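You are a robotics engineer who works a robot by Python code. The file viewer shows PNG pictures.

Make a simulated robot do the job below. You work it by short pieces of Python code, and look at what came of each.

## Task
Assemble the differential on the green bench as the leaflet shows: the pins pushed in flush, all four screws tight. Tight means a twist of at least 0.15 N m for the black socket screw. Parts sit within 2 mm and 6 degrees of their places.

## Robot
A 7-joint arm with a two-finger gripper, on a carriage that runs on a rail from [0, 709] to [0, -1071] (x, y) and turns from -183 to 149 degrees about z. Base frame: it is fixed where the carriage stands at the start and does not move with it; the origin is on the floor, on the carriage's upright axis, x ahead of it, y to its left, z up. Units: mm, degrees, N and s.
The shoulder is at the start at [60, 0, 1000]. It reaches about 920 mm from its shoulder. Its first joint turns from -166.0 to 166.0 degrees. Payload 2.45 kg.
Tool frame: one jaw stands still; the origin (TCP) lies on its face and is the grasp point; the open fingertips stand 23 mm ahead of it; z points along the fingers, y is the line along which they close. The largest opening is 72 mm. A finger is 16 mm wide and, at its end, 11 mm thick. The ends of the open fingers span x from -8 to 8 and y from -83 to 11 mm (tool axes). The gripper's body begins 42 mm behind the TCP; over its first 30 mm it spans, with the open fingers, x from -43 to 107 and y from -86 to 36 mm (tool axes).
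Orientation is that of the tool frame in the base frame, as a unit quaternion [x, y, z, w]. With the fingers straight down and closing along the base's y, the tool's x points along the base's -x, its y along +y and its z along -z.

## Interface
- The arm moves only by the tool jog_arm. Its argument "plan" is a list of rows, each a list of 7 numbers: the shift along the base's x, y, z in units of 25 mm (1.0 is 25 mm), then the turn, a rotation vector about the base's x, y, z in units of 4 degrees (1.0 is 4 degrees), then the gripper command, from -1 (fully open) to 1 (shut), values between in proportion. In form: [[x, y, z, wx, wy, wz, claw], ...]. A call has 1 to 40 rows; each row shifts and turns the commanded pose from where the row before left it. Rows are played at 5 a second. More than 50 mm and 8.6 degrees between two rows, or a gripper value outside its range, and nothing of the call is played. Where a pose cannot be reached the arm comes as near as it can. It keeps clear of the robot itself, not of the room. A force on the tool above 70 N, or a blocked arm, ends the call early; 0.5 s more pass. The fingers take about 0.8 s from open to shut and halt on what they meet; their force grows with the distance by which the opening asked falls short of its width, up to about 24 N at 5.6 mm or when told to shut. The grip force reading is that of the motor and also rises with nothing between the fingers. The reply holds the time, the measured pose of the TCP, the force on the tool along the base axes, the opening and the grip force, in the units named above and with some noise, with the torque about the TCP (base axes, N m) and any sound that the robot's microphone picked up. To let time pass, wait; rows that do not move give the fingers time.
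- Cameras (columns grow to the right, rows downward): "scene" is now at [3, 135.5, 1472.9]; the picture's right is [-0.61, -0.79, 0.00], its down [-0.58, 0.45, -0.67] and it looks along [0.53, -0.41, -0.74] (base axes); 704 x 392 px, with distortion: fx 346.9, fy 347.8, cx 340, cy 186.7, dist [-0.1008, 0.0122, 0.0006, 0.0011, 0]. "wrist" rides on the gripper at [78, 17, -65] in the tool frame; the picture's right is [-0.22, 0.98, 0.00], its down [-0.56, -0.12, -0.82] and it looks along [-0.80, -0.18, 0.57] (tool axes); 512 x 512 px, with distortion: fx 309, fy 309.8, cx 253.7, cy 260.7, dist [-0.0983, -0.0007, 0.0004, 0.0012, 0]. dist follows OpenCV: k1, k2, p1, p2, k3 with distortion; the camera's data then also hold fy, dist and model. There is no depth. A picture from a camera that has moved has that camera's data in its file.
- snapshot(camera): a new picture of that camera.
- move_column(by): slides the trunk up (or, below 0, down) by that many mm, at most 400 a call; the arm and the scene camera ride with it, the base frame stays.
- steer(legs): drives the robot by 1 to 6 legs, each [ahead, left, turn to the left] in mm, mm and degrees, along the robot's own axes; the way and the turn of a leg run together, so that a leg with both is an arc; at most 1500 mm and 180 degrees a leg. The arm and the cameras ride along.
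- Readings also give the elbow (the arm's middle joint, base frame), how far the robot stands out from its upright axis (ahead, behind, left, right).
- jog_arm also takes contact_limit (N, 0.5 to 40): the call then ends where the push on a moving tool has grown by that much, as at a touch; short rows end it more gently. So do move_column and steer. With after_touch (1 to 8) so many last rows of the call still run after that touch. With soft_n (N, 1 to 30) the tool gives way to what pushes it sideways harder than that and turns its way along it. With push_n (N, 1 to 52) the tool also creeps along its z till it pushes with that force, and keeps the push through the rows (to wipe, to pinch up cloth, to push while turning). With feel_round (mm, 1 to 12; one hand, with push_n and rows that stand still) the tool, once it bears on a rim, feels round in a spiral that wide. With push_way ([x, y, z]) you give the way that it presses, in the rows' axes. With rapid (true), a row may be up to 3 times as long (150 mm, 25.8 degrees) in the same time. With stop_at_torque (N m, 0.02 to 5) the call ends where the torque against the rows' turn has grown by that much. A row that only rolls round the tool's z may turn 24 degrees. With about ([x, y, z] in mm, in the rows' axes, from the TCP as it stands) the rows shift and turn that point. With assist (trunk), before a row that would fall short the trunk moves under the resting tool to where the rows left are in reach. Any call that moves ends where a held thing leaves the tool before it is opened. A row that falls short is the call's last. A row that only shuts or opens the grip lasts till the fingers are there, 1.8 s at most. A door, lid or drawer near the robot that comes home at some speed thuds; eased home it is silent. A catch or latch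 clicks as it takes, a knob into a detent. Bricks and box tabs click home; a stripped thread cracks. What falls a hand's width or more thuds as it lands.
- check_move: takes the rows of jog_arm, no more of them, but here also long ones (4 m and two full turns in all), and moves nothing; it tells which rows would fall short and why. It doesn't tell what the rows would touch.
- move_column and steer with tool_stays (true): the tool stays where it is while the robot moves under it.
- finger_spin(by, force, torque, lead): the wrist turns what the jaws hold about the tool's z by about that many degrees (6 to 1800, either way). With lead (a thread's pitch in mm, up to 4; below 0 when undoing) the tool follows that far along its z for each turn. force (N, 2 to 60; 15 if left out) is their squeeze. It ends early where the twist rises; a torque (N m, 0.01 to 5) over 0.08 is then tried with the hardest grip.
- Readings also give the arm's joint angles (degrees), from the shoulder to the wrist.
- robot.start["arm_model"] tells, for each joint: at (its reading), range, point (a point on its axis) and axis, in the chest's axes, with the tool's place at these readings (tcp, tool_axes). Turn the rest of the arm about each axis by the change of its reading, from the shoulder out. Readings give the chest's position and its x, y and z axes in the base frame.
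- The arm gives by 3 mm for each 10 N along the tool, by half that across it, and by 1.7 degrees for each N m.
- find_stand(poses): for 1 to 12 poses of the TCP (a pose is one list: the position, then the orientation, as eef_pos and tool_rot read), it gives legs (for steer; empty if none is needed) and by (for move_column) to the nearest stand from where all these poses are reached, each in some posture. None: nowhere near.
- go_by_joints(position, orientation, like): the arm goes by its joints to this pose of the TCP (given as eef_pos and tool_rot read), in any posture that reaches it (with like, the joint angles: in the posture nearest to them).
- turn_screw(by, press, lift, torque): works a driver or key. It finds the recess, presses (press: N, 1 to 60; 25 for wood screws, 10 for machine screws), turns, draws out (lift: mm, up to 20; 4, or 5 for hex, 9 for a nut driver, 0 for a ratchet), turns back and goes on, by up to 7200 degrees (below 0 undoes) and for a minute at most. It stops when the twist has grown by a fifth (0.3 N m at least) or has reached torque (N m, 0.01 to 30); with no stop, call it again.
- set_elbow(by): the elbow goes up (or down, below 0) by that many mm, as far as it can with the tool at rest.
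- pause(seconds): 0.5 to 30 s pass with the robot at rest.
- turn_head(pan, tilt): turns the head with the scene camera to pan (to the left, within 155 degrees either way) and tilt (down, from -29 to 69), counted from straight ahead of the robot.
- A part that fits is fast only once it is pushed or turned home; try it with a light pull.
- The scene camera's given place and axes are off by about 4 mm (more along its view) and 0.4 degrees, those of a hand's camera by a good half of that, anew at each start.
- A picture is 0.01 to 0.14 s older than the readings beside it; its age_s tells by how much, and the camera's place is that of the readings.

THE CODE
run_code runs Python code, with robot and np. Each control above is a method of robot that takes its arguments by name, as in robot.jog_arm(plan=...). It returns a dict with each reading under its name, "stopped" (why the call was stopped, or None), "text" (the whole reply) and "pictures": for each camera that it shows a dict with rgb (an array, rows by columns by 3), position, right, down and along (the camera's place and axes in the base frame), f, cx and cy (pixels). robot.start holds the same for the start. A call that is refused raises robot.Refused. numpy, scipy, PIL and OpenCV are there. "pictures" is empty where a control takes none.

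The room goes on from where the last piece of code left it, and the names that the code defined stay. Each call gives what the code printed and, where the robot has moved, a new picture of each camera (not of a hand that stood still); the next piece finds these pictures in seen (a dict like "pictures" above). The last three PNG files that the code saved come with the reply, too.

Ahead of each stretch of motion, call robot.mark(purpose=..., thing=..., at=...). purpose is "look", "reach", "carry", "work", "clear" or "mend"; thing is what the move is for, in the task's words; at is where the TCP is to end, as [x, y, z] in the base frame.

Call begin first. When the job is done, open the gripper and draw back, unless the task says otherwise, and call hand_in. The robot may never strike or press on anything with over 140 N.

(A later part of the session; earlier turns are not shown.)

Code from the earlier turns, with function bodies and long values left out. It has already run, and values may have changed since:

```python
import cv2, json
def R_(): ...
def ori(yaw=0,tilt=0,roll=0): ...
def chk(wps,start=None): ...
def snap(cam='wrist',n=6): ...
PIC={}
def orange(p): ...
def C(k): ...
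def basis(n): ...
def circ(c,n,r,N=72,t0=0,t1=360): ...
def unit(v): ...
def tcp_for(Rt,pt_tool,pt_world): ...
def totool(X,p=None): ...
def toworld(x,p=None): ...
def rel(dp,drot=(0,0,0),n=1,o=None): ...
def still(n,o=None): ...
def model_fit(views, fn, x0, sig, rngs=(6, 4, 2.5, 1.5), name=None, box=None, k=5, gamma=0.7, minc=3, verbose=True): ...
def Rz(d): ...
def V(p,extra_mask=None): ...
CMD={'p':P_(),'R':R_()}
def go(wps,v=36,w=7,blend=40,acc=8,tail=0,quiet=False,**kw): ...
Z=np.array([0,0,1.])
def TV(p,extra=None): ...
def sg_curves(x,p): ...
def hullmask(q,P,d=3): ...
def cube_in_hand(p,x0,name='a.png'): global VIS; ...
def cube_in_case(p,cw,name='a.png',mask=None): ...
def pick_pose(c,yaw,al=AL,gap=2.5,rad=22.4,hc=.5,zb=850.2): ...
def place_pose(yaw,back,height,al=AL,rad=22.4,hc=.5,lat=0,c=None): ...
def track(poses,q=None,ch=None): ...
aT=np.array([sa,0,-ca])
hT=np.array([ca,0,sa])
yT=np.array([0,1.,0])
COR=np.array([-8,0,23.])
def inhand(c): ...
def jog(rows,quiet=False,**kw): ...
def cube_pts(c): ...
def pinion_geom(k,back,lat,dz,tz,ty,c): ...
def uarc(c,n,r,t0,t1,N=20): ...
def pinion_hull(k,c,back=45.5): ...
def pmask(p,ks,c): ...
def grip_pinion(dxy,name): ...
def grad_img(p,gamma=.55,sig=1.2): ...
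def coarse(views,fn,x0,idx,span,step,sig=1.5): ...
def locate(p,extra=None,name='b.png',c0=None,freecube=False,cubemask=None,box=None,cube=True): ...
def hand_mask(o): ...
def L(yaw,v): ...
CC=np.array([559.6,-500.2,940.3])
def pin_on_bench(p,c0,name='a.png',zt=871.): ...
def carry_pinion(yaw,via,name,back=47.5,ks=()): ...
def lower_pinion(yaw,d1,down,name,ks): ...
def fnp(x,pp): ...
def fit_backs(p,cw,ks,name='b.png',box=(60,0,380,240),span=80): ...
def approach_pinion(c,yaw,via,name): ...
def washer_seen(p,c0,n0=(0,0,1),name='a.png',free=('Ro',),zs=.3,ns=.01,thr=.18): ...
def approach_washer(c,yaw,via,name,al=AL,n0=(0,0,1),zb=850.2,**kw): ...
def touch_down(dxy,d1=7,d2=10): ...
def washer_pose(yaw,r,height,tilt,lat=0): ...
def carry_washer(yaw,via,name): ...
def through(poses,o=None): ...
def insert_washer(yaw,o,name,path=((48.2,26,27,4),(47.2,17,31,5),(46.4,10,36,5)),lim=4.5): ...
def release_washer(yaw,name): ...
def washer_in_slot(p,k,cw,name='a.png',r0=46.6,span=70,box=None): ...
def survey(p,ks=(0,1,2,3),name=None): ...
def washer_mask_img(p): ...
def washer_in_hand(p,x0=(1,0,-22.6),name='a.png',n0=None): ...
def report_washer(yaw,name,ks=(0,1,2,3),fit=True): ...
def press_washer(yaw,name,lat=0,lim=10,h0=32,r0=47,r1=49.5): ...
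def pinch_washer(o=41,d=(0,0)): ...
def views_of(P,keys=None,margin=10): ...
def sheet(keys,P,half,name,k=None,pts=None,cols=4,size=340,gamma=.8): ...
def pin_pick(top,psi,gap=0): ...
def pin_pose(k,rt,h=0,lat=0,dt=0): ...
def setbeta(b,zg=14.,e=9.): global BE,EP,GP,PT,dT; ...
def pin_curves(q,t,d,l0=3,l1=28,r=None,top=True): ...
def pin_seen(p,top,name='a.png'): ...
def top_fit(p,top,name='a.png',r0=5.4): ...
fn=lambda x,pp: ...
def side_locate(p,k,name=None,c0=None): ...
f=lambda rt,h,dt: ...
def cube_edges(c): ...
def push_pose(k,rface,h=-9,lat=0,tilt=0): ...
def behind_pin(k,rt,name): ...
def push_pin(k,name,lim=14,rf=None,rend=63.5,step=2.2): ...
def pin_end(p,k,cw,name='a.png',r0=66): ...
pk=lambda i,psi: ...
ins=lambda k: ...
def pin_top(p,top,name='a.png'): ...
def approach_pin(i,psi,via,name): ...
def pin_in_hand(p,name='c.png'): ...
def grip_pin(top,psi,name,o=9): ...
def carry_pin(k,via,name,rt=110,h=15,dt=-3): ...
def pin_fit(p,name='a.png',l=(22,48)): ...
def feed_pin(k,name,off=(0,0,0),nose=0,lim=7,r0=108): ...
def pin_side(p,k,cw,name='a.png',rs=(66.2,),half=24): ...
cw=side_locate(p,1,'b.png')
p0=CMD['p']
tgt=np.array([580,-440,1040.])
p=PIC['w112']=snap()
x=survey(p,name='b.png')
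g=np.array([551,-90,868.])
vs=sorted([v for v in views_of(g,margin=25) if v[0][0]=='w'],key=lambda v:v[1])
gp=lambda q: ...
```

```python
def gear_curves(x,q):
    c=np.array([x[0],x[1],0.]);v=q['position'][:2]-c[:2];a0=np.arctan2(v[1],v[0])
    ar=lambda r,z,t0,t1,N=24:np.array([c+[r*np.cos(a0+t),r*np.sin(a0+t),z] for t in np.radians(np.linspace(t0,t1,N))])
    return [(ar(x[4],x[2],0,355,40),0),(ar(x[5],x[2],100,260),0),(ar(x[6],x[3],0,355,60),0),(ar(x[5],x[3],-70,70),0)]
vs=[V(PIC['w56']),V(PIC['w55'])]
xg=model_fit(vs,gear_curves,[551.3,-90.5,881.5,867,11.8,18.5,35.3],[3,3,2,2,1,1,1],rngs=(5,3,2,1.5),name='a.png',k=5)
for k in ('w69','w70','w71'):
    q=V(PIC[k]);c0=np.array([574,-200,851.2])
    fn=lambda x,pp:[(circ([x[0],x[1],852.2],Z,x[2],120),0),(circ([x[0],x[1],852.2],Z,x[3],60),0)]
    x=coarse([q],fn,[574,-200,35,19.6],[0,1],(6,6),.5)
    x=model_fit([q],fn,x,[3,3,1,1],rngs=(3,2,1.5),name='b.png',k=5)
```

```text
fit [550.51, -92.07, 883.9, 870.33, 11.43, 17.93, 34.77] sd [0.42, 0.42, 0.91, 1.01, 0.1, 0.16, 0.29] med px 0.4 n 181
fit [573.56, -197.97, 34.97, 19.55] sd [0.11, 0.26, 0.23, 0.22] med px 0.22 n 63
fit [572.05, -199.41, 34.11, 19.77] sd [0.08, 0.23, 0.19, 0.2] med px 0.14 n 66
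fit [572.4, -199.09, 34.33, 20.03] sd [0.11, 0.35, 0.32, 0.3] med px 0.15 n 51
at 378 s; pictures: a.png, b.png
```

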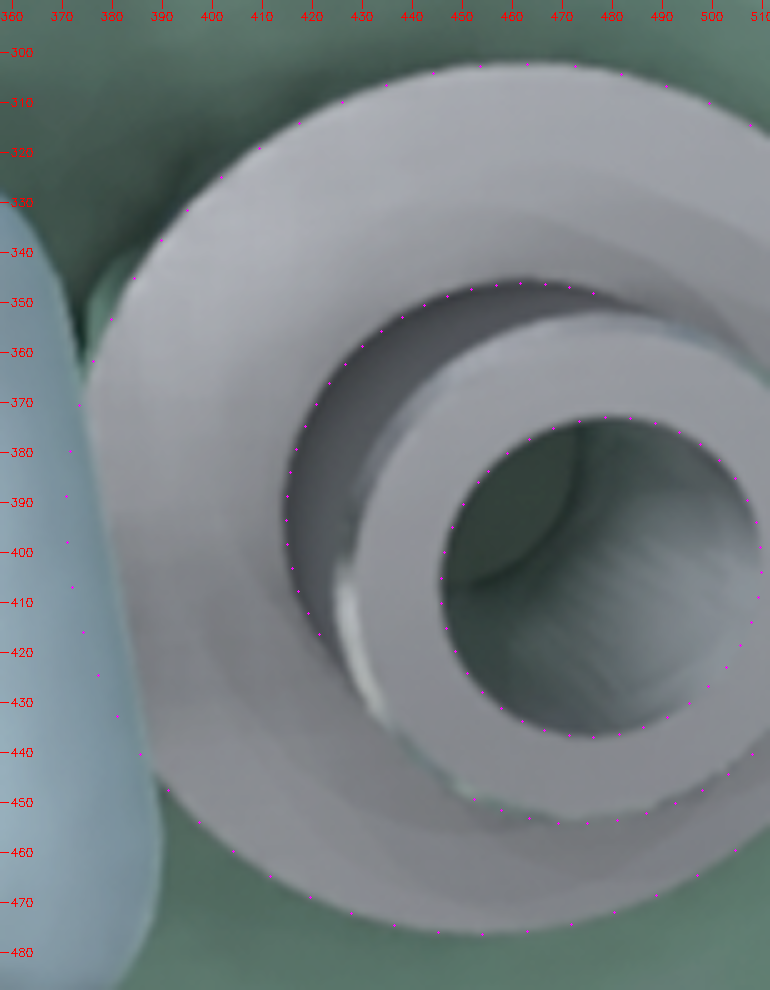

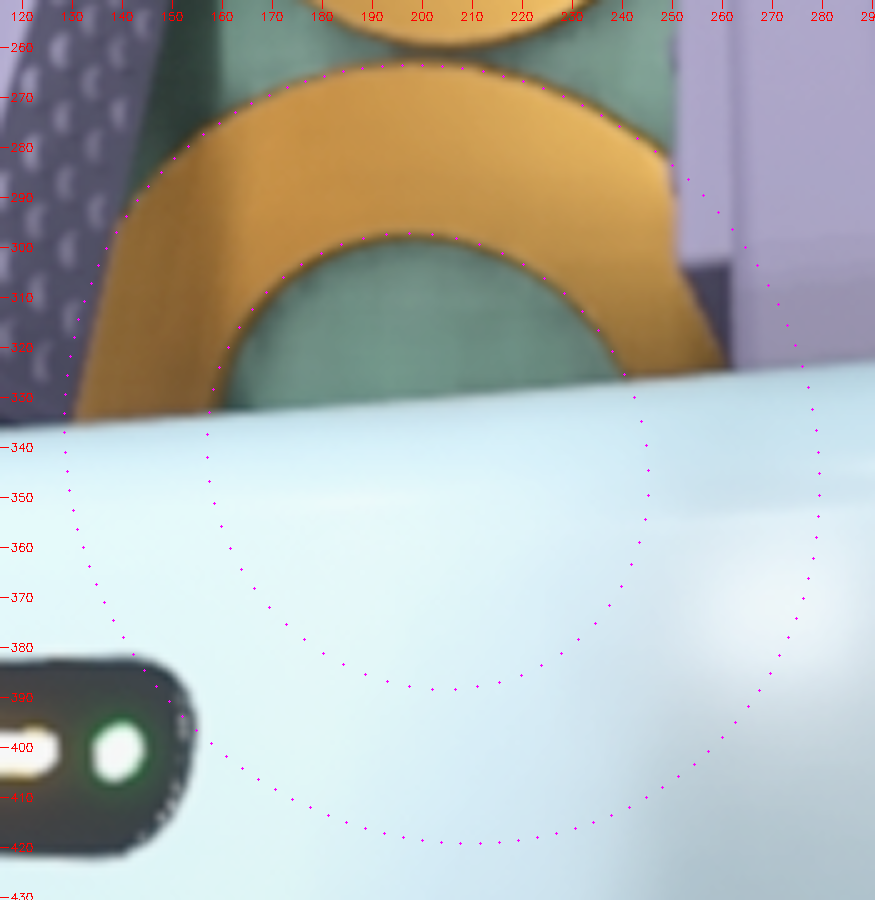

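```python
GB=np.array([551,-91,882.]);HR=18.2;Rg=ori(-90,0)
pg=tcp_for(Rg,(0,-HR-5.5,12),GB)
wps=[(pg+[0,-40,90],Rg,50),(pg+[0,0,26],Rg,50)]
print(chk(wps))
robot.mark(purpose='reach',thing='side gear',at=pg.tolist())
go(wps,v=34,tail=1)
p=PIC['w113']=snap();q=V(p)
x0=[*GB,868.4,11.6,18.2,35.1]
x=coarse([q],gear_curves,x0,[0,1],(4,4),.5)
xg=model_fit([q],gear_curves,x,[3,3,1,1,.3,.3,.4],rngs=(4,3,2,1.5),name='a.png',k=6)
```

```text
every row is in reach
t 381.4 pos [572.4, -90.7, 920.3] z [0.003, -0.006, -1.0] y [1.0, -0.001, 0.003] F [-0.2, -0.5, 0.0] T [-0.01, -0.01, 0.03] open 50.5 gf 0.0 stop None
   q [-32.3, 45.5, -0.5, 79.5, -17.4, 64.6, 104.3] elbow [326.6, -244.1, 1255.3] sound None
   meas-cmd [-2.3  0.3  0.3] [-0.3 -0.2 -0.1]
fit [551.56, -87.14, 882.08, 868.41, 11.36, 18.33, 35.21] sd [0.2, 0.4, 0.54, 0.62, 0.08, 0.12, 0.18] med px 0.14 n 111
at 381 s; pictures: scene, wrist, a.png
```

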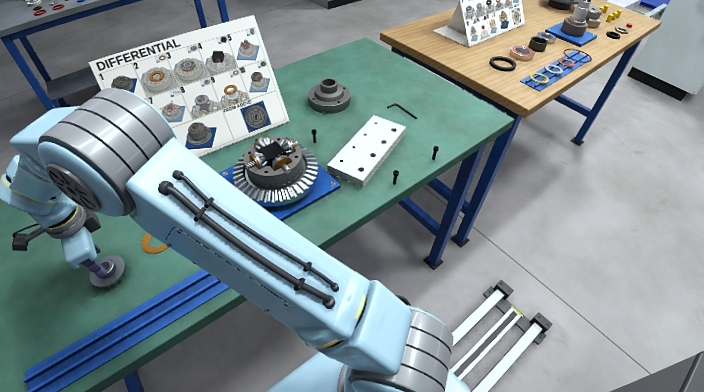

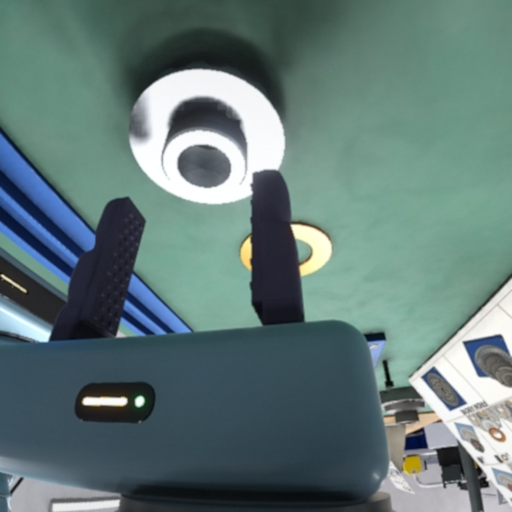

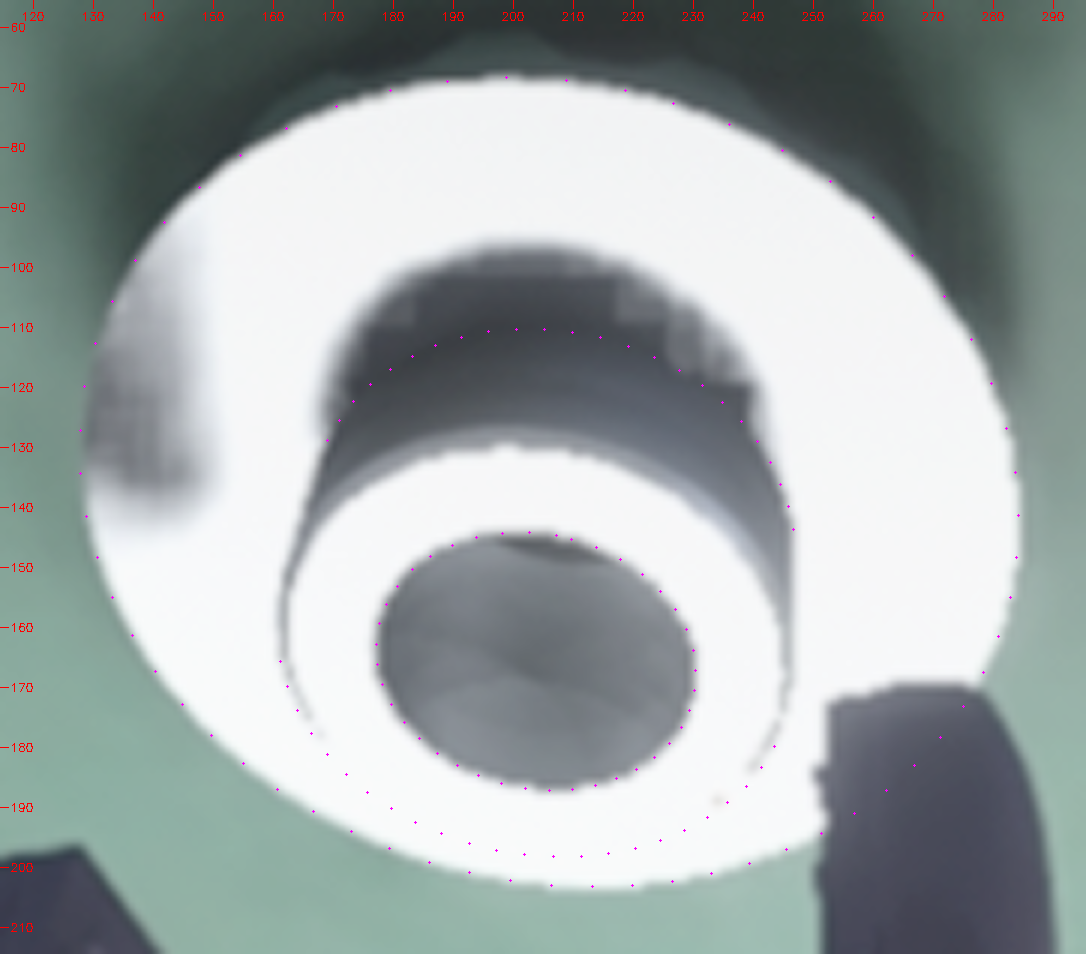

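```python
vs=[V(PIC['w113']),V(PIC['w56']),V(PIC['w55'])]
for v in vs: print(v['position'])
gc=lambda x,q:gear_curves(x,q)[:3]
xg=model_fit(vs,gc,[551.5,-89.3,880,866.3,11.7,18.6,35.9],[3,3,3,3,1,1,1],rngs=(5,3,2,1.5),name='a.png',k=5)
q=V(PIC['w113']);fn=lambda x,pp:[(circ([x[0],x[1],852.2],Z,x[2],90),0),(circ([x[0],x[1],852.2],Z,x[3],60),0)]
x=coarse([q],fn,[573,-199,34.8,19.6],[0,1],(6,6),.5);x=model_fit([q],fn,x,[3,3,1,1],rngs=(3,2,1.5),name='b.png',k=8)
```

```text
[590.2  -9.1 989.5]
[ 499.6 -144.   996.9]
[ 500.3 -141.2  983.6]
fit [552.4, -90.14, 879.75, 866.46, 11.86, 18.27, 35.83] sd [0.06, 0.06, 0.14, 0.15, 0.05, 0.12, 0.06] med px 0.54 n 172
fit [573.01, -199.8, 34.59, 19.97] sd [0.11, 0.18, 0.1, 0.18] med px 0.19 n 72
at 381 s; pictures: a.png, b.png
```

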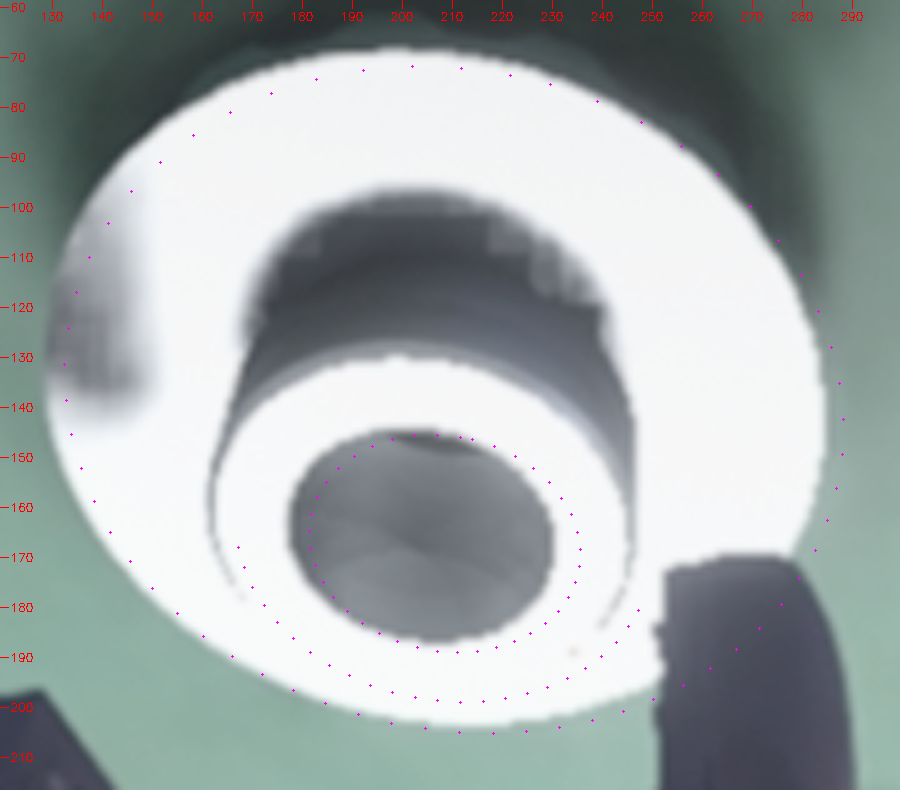

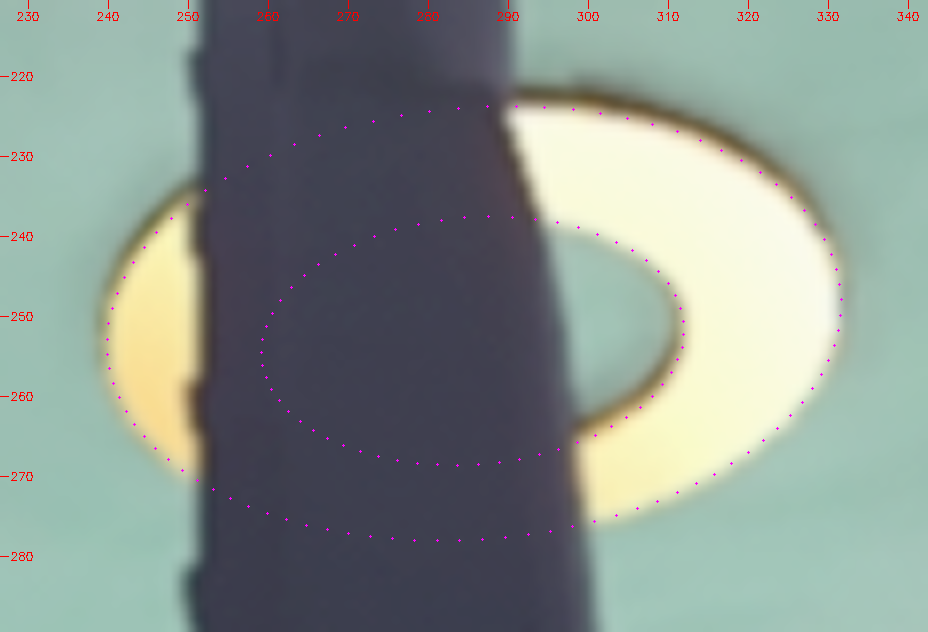

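```python
CMD['p']=CMD['p']+[-.8,0,0]
GB=np.array([551.4,-88.8,880.7]);HR=18.3
pg=tcp_for(Rg,(0,-HR-4.5,12),GB);p2=tcp_for(Rg,(0,-HR-.5,12),GB)
robot.mark(purpose='reach',thing='side gear',at=p2.tolist())
r=jog(through([(pg+[0,0,12],Rg,2),(pg+[0,0,1],Rg,2)])+rel(p2-pg-[0,0,1],n=2,o=43)+still(1,37)+still(3,28))
p=PIC['w114']=snap();q=TV(p)
def gear_tool(x,q):
    c=np.array([x[0],x[1],0.]);n=unit([x[5],x[6],1]);a,b,_=basis(n)
    return [(circ(c+[0,0,x[2]],n,x[3],40),0),(circ(c+[0,0,x[2]]+13.6*n,n,x[4],70),0)]
x=coarse([q],gear_tool,[0,-18.2,12,11.5,35.4,0,0],[0,2],(4,3),.5)
xh=model_fit([q],gear_tool,x,[3,.3,2,.3,.6,.01,.01],rngs=(4,3,2,1.5),name='a.png',k=5)
```

```text
t 384.3 pos [569.2, -89.4, 893.3] z [0.001, -0.007, -1.0] y [1.0, -0.001, 0.001] F [-1.8, -0.2, 0.4] T [-0.04, -0.01, 0.0] open 37.1 gf 23.0 stop None
   q [-32.6, 47.3, -0.6, 81.2, -16.0, 60.4, 105.8] elbow [335.3, -236.0, 1246.5] sound None
   meas-cmd [-1.  -0.6  0.6] [-0.4 -0.1 -0.1]
fit [0.8, -18.08, 11.9, 11.54, 35.62, 0.0, 0.0] sd [0.45, 0.2, 0.49, 0.09, 0.21, 0.0, 0.0] med px 0.11 n 89
at 384 s; pictures: scene, wrist, a.png
```

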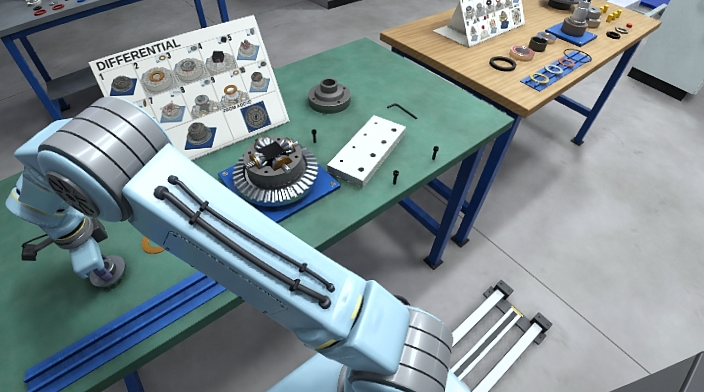

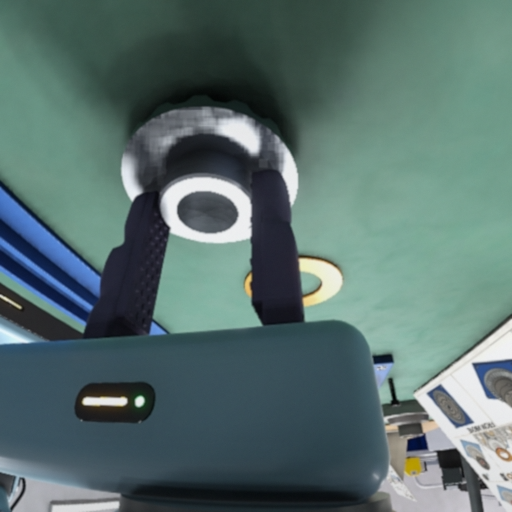

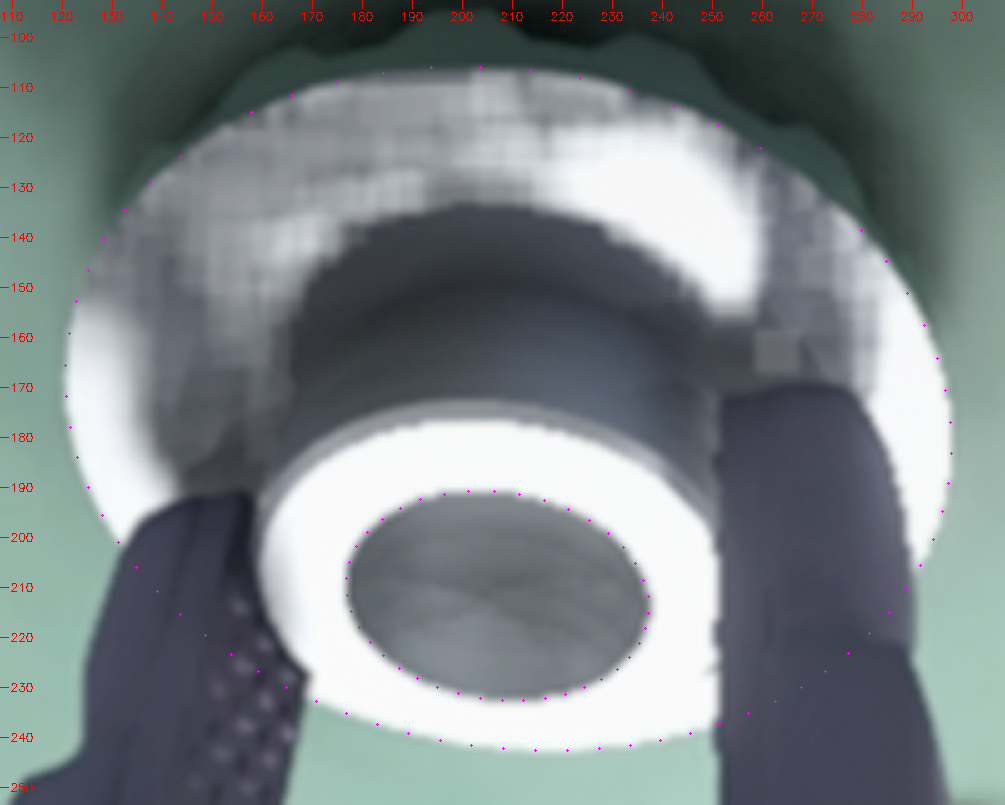

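```python
GT=np.array([.5,-18.4,42.8])  # centre of the gear's underside in the tool frame
pp=tcp_for(Rg,GT,CC+[0,0,30]);p0=CMD['p']
wps=[(p0+[0,0,50],None,None),(np.array([575,-330,1035.]),Rg,None),(pp+[0,0,25],Rg,None),(pp,Rg,None)]
print(chk(wps))
robot.mark(purpose='carry',thing='side gear',at=(pp-[0,0,15]).tolist())
go(wps,v=32,acc=6,tail=2,blend=30)
p=PIC['w115']=snap()
def disc_mask(p,c,r,h=18):
    q=C(p);return hullmask(q,np.vstack([circ(toworld(c),R_().apply(Z),r,40),circ(toworld(np.array(c)+[0,0,h]),R_().apply(Z),r,40)]),4)
wm=cv2.dilate((orange(p)>.18).astype(np.uint8),np.ones((5,5)))>0
x=locate(p,extra=pmask(p,(0,1,2,3),CC)|wm|disc_mask(p,(.5,-18.4,25),36),cube=False,box=(60,0,380,260));print(x[:3]-CC,toworld(GT)-x[:3],toworld(GT)-CC)
q=TV(p);xh=model_fit([q],gear_tool,xh,[3,.3,2,.3,.6,.01,.01],rngs=(3,2,1.5),name='a.png',k=5)
```

```text
every row is in reach
t 388.8 pos [575.9, -501.4, 1013.2] z [0.003, -0.006, -1.0] y [1.0, -0.001, 0.003] F [0.2, 1.1, -3.2] T [0.03, -0.07, 0.0] open 37.1 gf 22.9 stop None
   q [6.2, 29.1, -5.6, 93.2, -15.6, 67.6, 58.9] elbow [292.4, -437.8, 1335.4] sound None
   meas-cmd [-2.1 -0.7  0.1] [-0.3 -0.2 -0.1]
fit [559.3, -500.72, 940.03, -0.65, 0.2, 0.0] sd [0.06, 0.07, 0.14, 0.15, 0.15, 0.15] med px 0.19 n 88
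[-0.3 -0.5 -0.3] [-1.7 -0.4 30.3] [-2.  -0.9 30. ]
fit [0.83, -18.07, 11.85, 11.52, 35.58, 0.01, 0.01] sd [0.49, 0.22, 0.52, 0.09, 0.25, 0.01, 0.0] med px 0.11 n 73
at 389 s; pictures: scene, wrist, b.png, a.png
```

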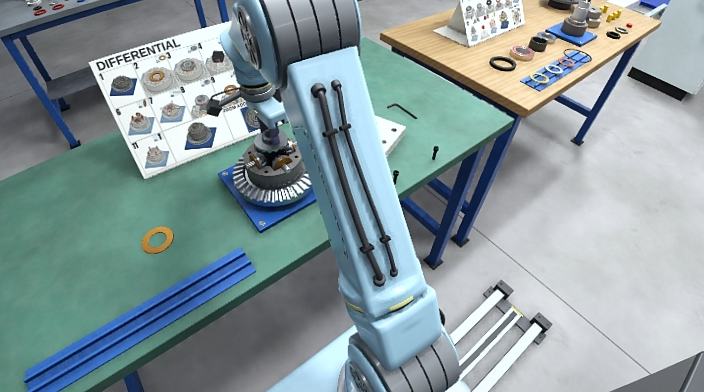

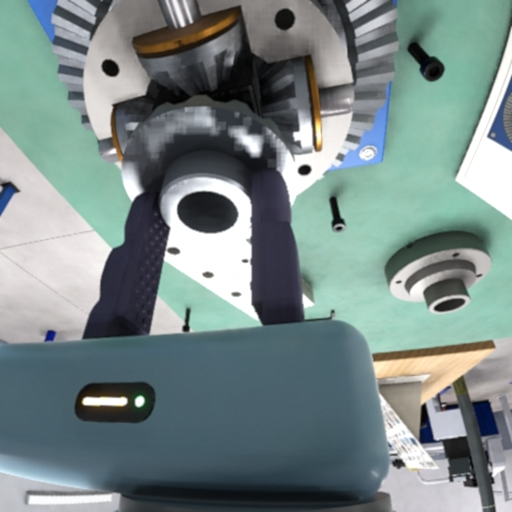

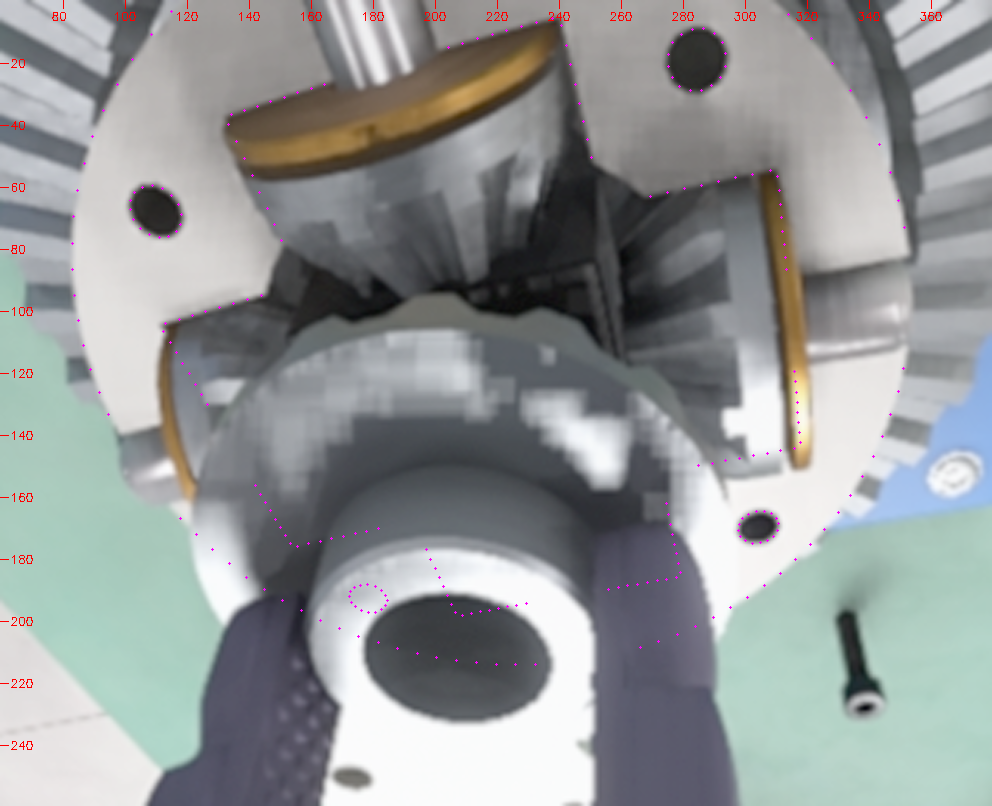

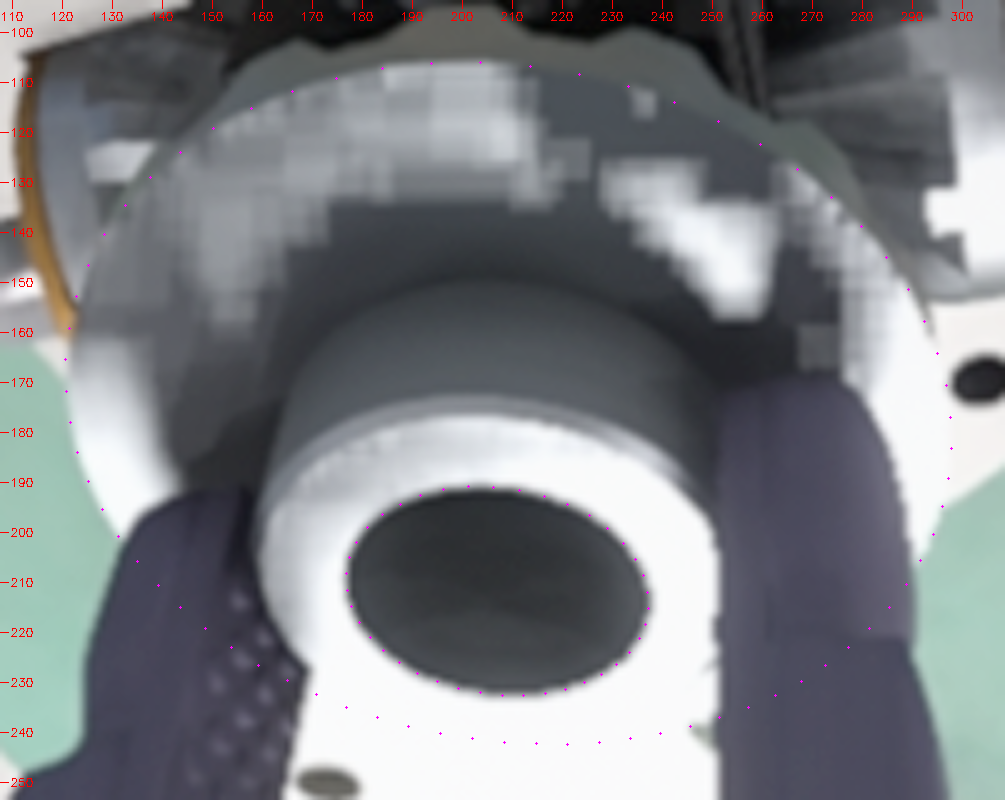

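```python
CMD['p']=CMD['p']+[-1.5,-.5,0]
f=lambda h:(tcp_for(Rg,GT,CC+[0,0,h]),Rg)
r=jog(through([(*f(22),2),(*f(12),8)]),contact_limit=6)
print(toworld(GT)-CC)
p=PIC['w116']=snap();wm=cv2.dilate((orange(p)>.18).astype(np.uint8),np.ones((5,5)))>0
x=locate(p,extra=pmask(p,(0,1,2,3),CC)|wm|disc_mask(p,(.5,-18.4,25),36),cube=False,box=(40,0,400,260));print(x[:3]-CC,toworld(GT)-x[:3])
```

```text
t 391.0 pos [578.7, -502.1, 996.5] z [0.003, -0.006, -1.0] y [1.0, -0.001, 0.003] F [-0.2, -0.3, -1.3] T [0.04, 0.02, 0.01] open 37.1 gf 23.6 stop None
   q [7.7, 30.3, -3.2, 93.9, -16.2, 65.3, 60.8] elbow [293.3, -440.8, 1329.0] sound None
   meas-cmd [ 0.7 -1.4  1.4] [-0.3 -0.2 -0.1]
[ 0.8 -1.6 13.3]
fit [560.36, -500.94, 939.53, -0.65, 0.2, 0.0] sd [0.05, 0.06, 0.12, 0.15, 0.15, 0.15] med px 0.2 n 92
[ 0.8 -0.7 -0.8] [ 0.1 -0.9 14.1]
at 391 s; pictures: scene, wrist, b.png
```

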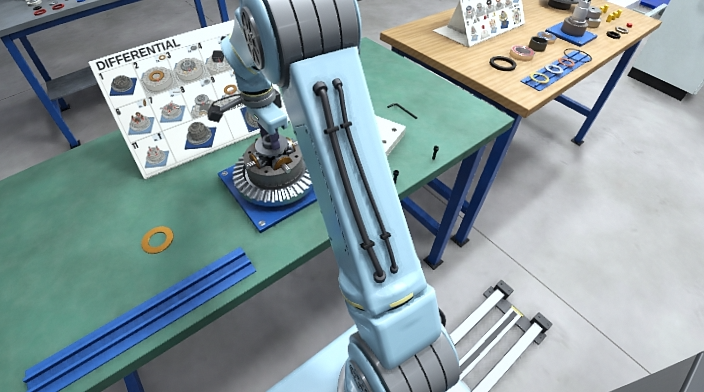

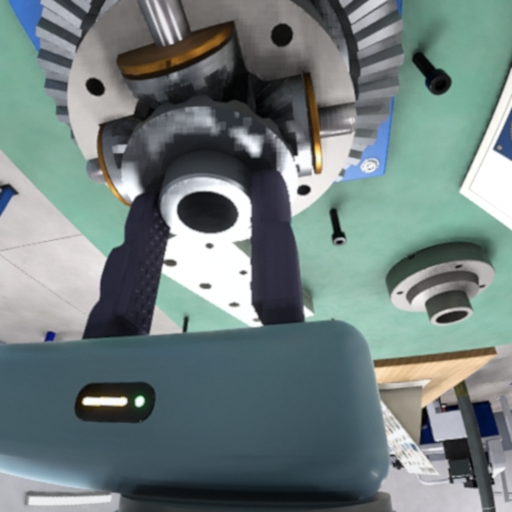

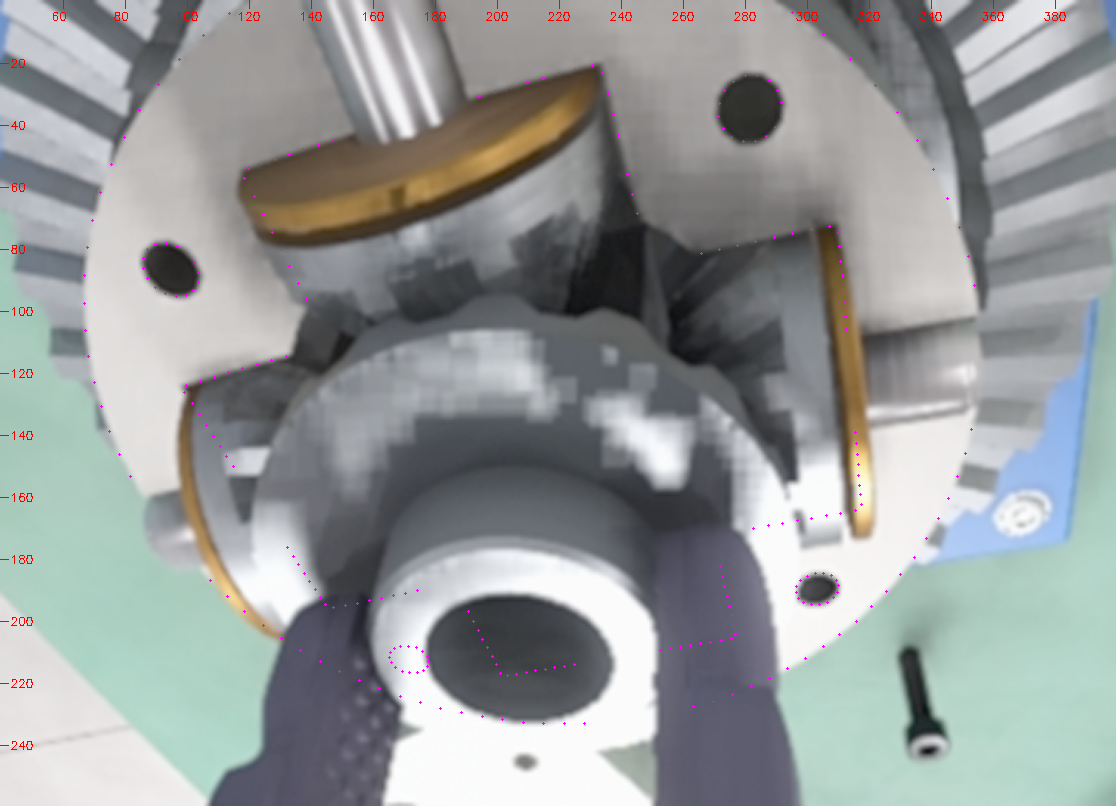

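```python
robot.mark(purpose='clear',thing='side gear',at=(CMD['p']+[6,10,40]).tolist())
r=jog(rel((0,.3,.9),n=1,o=42)+still(1,48)+rel((2.5,0,1),n=1,o=50)+rel((1.5,0,8),n=1,o=52)+rel((3,4,14),n=1,o=58)+rel((3,8,12),n=1,o=64)+rel((1,4,4),n=1,o=70)+still(1,72))
p=PIC['w117']=snap()
def gear_on_case(p,name='a.png',c0=None,washer=False):
    q=V(p);g0=CC+[0,0,45] if c0 is None else c0
    m=hullmask(q,np.vstack([circ(CC+[0,0,h],Z,37,40) for h in(18,33)]),4)|hullmask(q,np.vstack([circ(CC+[0,0,h],Z,20,40) for h in(30,46)]),4)
    wm=cv2.dilate((orange(p)>.18).astype(np.uint8),np.ones((5,5)))>0
    cw=locate(p,extra=pmask(p,(0,1,2,3),CC)|wm|m,cube=False,box=(40,0,400,260))[:3]
    fn=lambda x,pp:[(circ(x[:3],unit([x[3],x[4],1]),11.55,40),0),(circ(x[:3]-13.6*unit([x[3],x[4],1]),unit([x[3],x[4],1]),35.6,70),0)]
    x=coarse([q],fn,[*(cw+[0,0,45]),0,0],[0,1,2],(3,3,2),.5)
    x=model_fit([q],fn,x,[3,3,2,.02,.02],rngs=(3,2,1.5),name=name,k=6)
    print('case',cw-CC,'hub top rel case',x[:3]-cw,'tilt deg',np.degrees(x[3:]));return cw,x
cw,xg=gear_on_case(p)
```

```text
t 393.6 pos [588.7, -484.2, 1037.8] z [0.003, -0.006, -1.0] y [1.0, -0.001, 0.003] F [-1.0, -0.2, -0.1] T [0.02, -0.01, 0.01] open 71.7 gf 0.1 stop None
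   q [5.6, 28.9, -3.5, 88.8, -18.8, 73.3, 60.2] elbow [288.0, -435.2, 1335.6] sound None
   meas-cmd [-0.3  0.2  2.8] [-0.3 -0.2 -0.1]
fit [558.97, -500.44, 939.99, -0.65, 0.2, 0.0] sd [0.08, 0.08, 0.21, 0.15, 0.15, 0.15] med px 0.2 n 91
fit [559.9, -499.77, 986.3, 0.0, -0.0] sd [0.11, 0.17, 0.29, 0.01, 0.01] med px 0.2 n 91
case [-0.6 -0.2 -0.3] hub top rel case [ 0.9  0.7 46.3] tilt deg [ 0.1 -0.1]
at 394 s; pictures: scene, wrist, b.png, a.png
```

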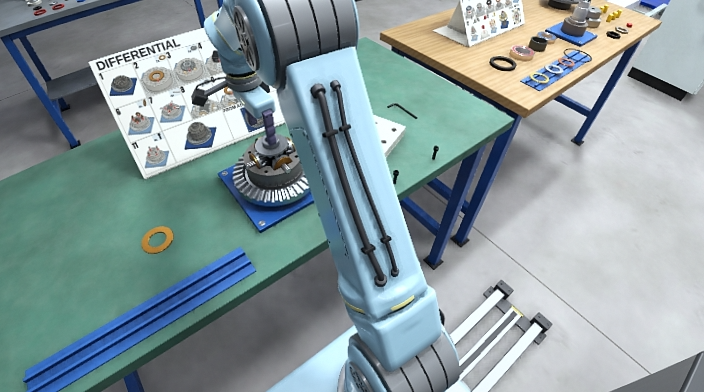

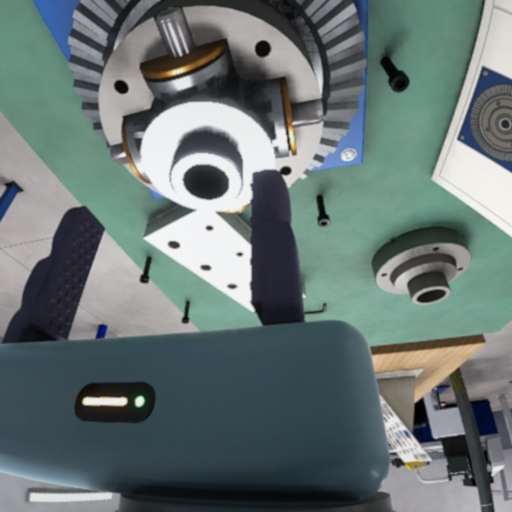

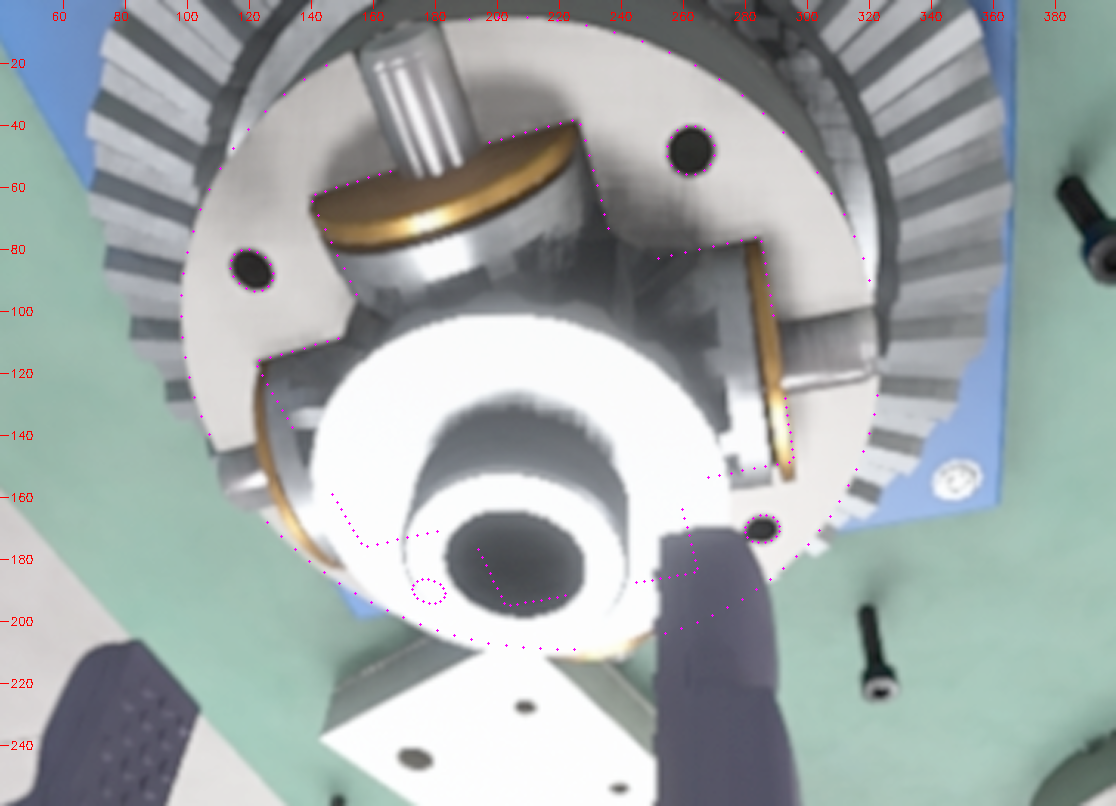

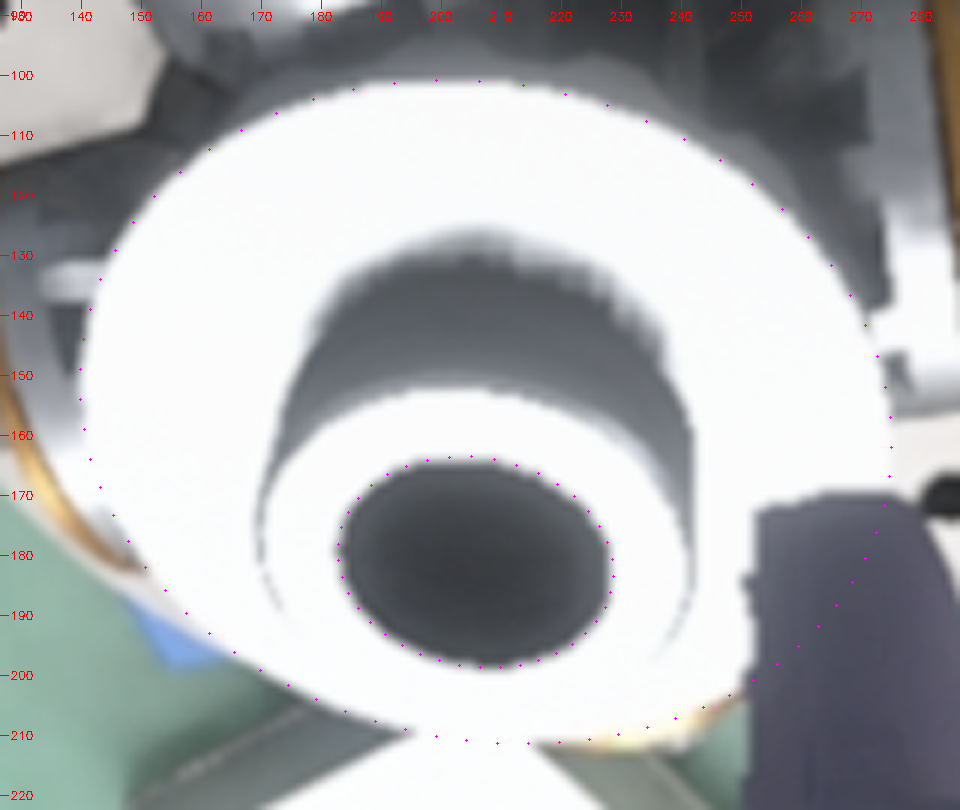

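```python
BW=np.array([572.9,-199.3,851.2])
def bw_pose(c,h=0,yaw=-90,al=53):
    Rt=ori(yaw,-al);return tcp_for(Rt,COR+h*hT+[0,-35.8,0],[c[0],c[1],850.2]),Rt
pg,Rw=bw_pose(BW,14)
wps=[(np.array([598,-350,1035.]),ori(-90,-20),72),(pg+[0,-5,70],Rw,72),(pg+[0,0,12],Rw,72)]
print(chk(wps))
WB=COR+1.2*aT-35*yT
pl=tcp_for(Rw,WB,CC+[0,0,33])
track([w[:2] for w in wps]+[(pg,Rw),(pg+[0,-100,170],Rw),(pl+[0,0,40],Rw),(pl,Rw)]);
```

```text
every row is in reach
[ 598. -350. 1035.] [ 4. 30.  5. 89. -1. 73. 61.] err 0.0 elbow [ 297. -422. 1331.] wrist [ 598. -412. 1206.]
[ 609. -232.  940.] [11. 45. 21. 95. 37. 59. 40.] err 0.0 elbow [ 371. -453. 1260.] wrist [ 609. -377. 1050.]
[ 609. -227.  882.] [10. 51. 21. 96. 41. 55. 35.] err 0.0 elbow [ 396. -452. 1226.] wrist [ 609. -372.  992.]
[ 609. -227.  870.] [ 9. 52. 20. 96. 42. 54. 34.] err 0.0 elbow [ 401. -451. 1219.] wrist [ 609. -372.  980.]
[ 609. -327. 1040.] [16. 36. 15. 90. 26. 81. 38.] err 0.0 elbow [ 322. -474. 1305.] wrist [ 609. -472. 1150.]
[ 595. -514. 1032.] [ 32.  41.  11.  81.   9. 102.  23.] err 0.0 elbow [ 316. -559. 1279.] wrist [ 595. -659. 1142.]
[ 595. -514.  992.] [31. 44. 10. 83. 12. 97. 21.] err 0.0 elbow [ 328. -564. 1265.] wrist [ 595. -659. 1102.]
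at 394 s; pictures: scene, wrist
```

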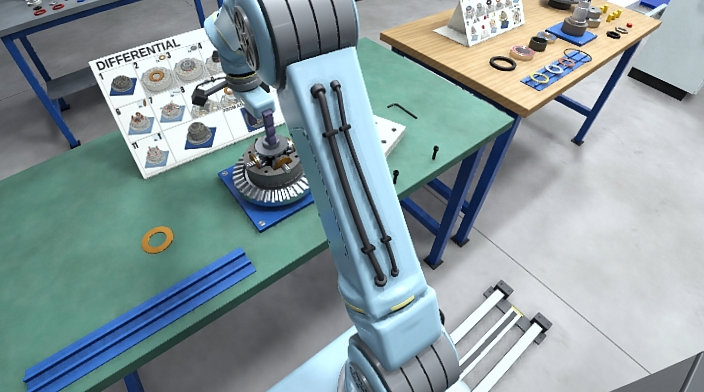

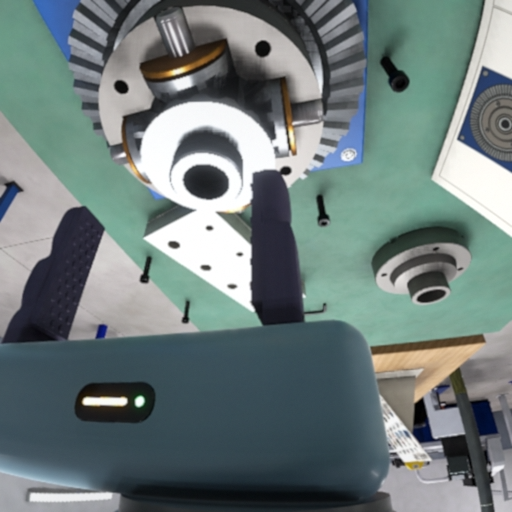

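```python
YW=-70
pg,Rw=bw_pose(BW,14,YW)
wps=[(np.array([600,-350,1040.]),ori(-82,-18),72),(pg+[0,0,70],Rw,72),(pg+[0,0,11],Rw,72)]
t=chk(wps);print(t)
robot.mark(purpose='reach',thing='big washer',at=bw_pose(BW,0,YW)[0].tolist())
go(wps,v=32,tail=1)
p=PIC['w118']=snap();q=V(p)
fn=lambda x,pp:[(circ([x[0],x[1],851.7],Z,x[2],90),0),(circ([x[0],x[1],851.7],Z,x[3],60),0)]
x=coarse([q],fn,[573,-199,34.8,19.6],[0,1],(6,6),.5);x=model_fit([q],fn,x,[3,3,1,1],rngs=(3,2,1.5),name='a.png',k=6)
print(totool([x[0],x[1],851.2])-COR,(totool([x[0],x[1],851.2])-COR)@np.c_[aT,hT,yT])
```

```text
every row is in reach
t 397.0 pos [615.5, -214.3, 883.3] z [-0.273, 0.749, -0.603] y [0.94, 0.341, -0.001] F [0.0, -0.6, -0.2] T [0.0, 0.0, -0.03] open 71.7 gf 0.1 stop None
   q [7.4, 57.5, 22.9, 80.5, 15.5, 74.5, 34.4] elbow [420.7, -441.6, 1189.0] sound None
   meas-cmd [-0.5 -1.4  1.9] [-0.1  0.  -0. ]
fit [573.29, -201.56, 34.61, 20.28] sd [0.05, 0.04, 0.04, 0.05] med px 0.11 n 136
[ -1.7 -35.3  17.4] [-11.9  12.9 -35.3]
at 397 s; pictures: scene, wrist, a.png
```

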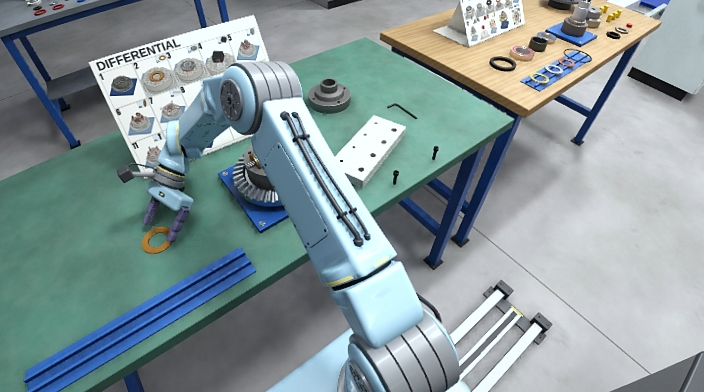

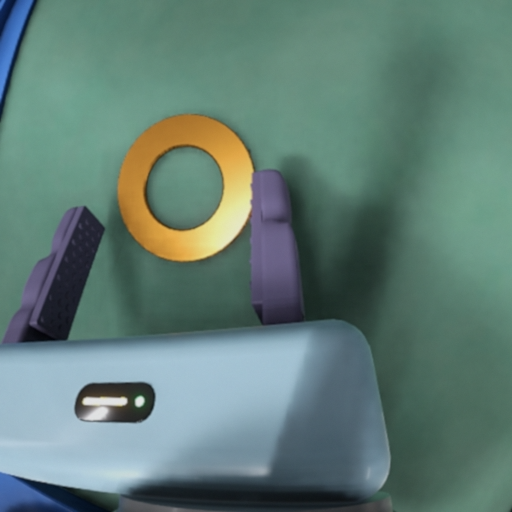

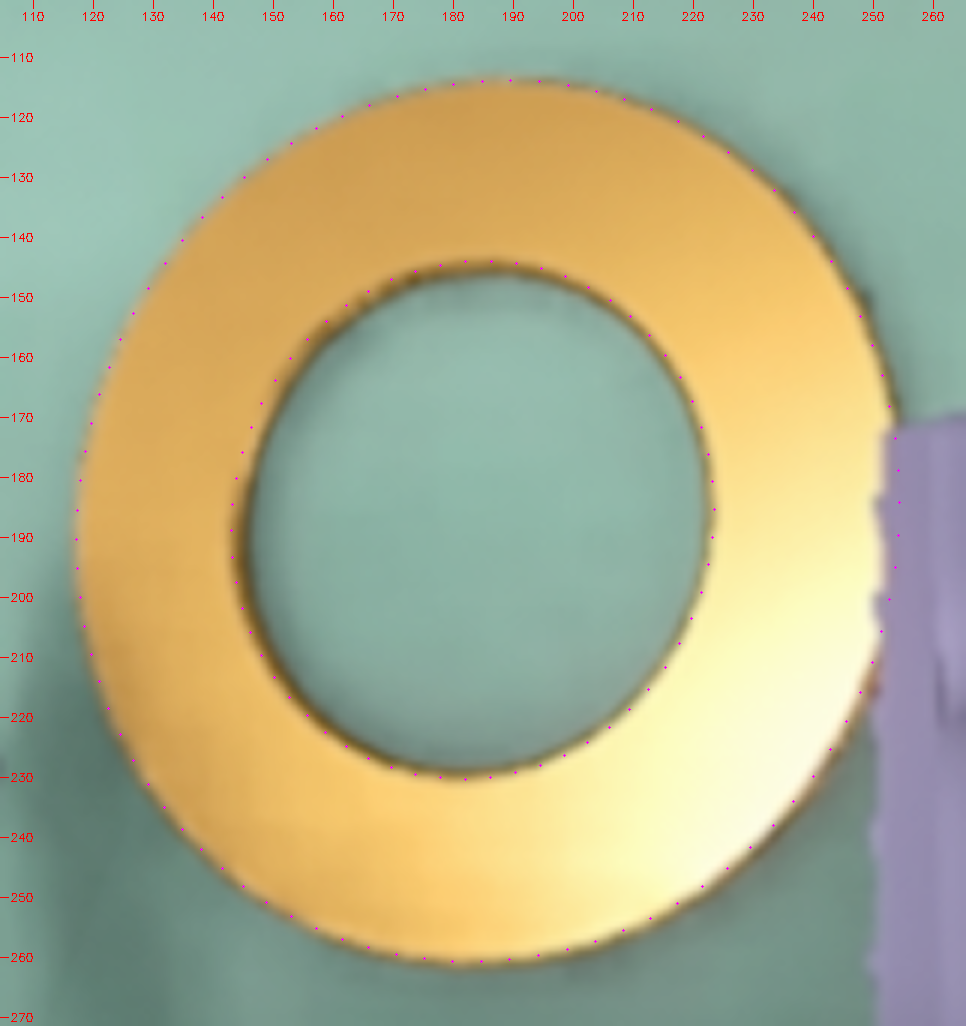

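```python
yv=Rw.apply([0,1,0]);hv=Rw.apply(hT)
d=yv*.1-hv*1.0
r=touch_down(d[:2],7,10)
def bw_in_hand(p,x0,name='a.png'):
    q=TV(p)
    def fn(x,pp):
        n=unit(aT+x[3]*hT+x[4]*yT);c=COR+x[0]*aT+x[1]*hT+x[2]*yT
        return [(circ(c+n*.5,n,34.7,90),0),(circ(c+n*.9,n,20.2,50),0)]
    x=coarse([q],fn,[*x0,0,0],[1,2],(4,4),.5)
    x=model_fit([q],fn,x,[1.5,3,3,.05,.03],rngs=(3,2,1.5),verbose=False,name=name,k=5)
    print('big washer in hand a,h,y',x[:3],'pitch %.1f roll %.1f'%tuple(np.degrees(x[3:])));return x
p=PIC['w119']=snap();xh=bw_in_hand(p,(1.1,14,-35.7))
```

```text
t 399.0 pos [616.8, -213.4, 871.1] z [-0.272, 0.749, -0.605] y [0.94, 0.341, -0.0] F [0.1, 0.7, 0.3] T [-0.01, -0.02, 0.02] open 71.7 gf 0.1 stop stopped in row 7: the force on the tool changed by as much as was asked; the commanded pose now lies on the row's line, as far along as the tool got
   q [7.2, 58.8, 22.7, 80.2, 15.7, 73.6, 34.0] elbow [425.1, -444.0, 1177.9] sound None
   meas-cmd [0.4 0.5 0. ] [-0.2 -0.  -0.1]
big washer in hand a,h,y [  1.7  14.1 -37.1] pitch -0.7 roll 0.3
at 399 s; pictures: scene, wrist, a.png
```

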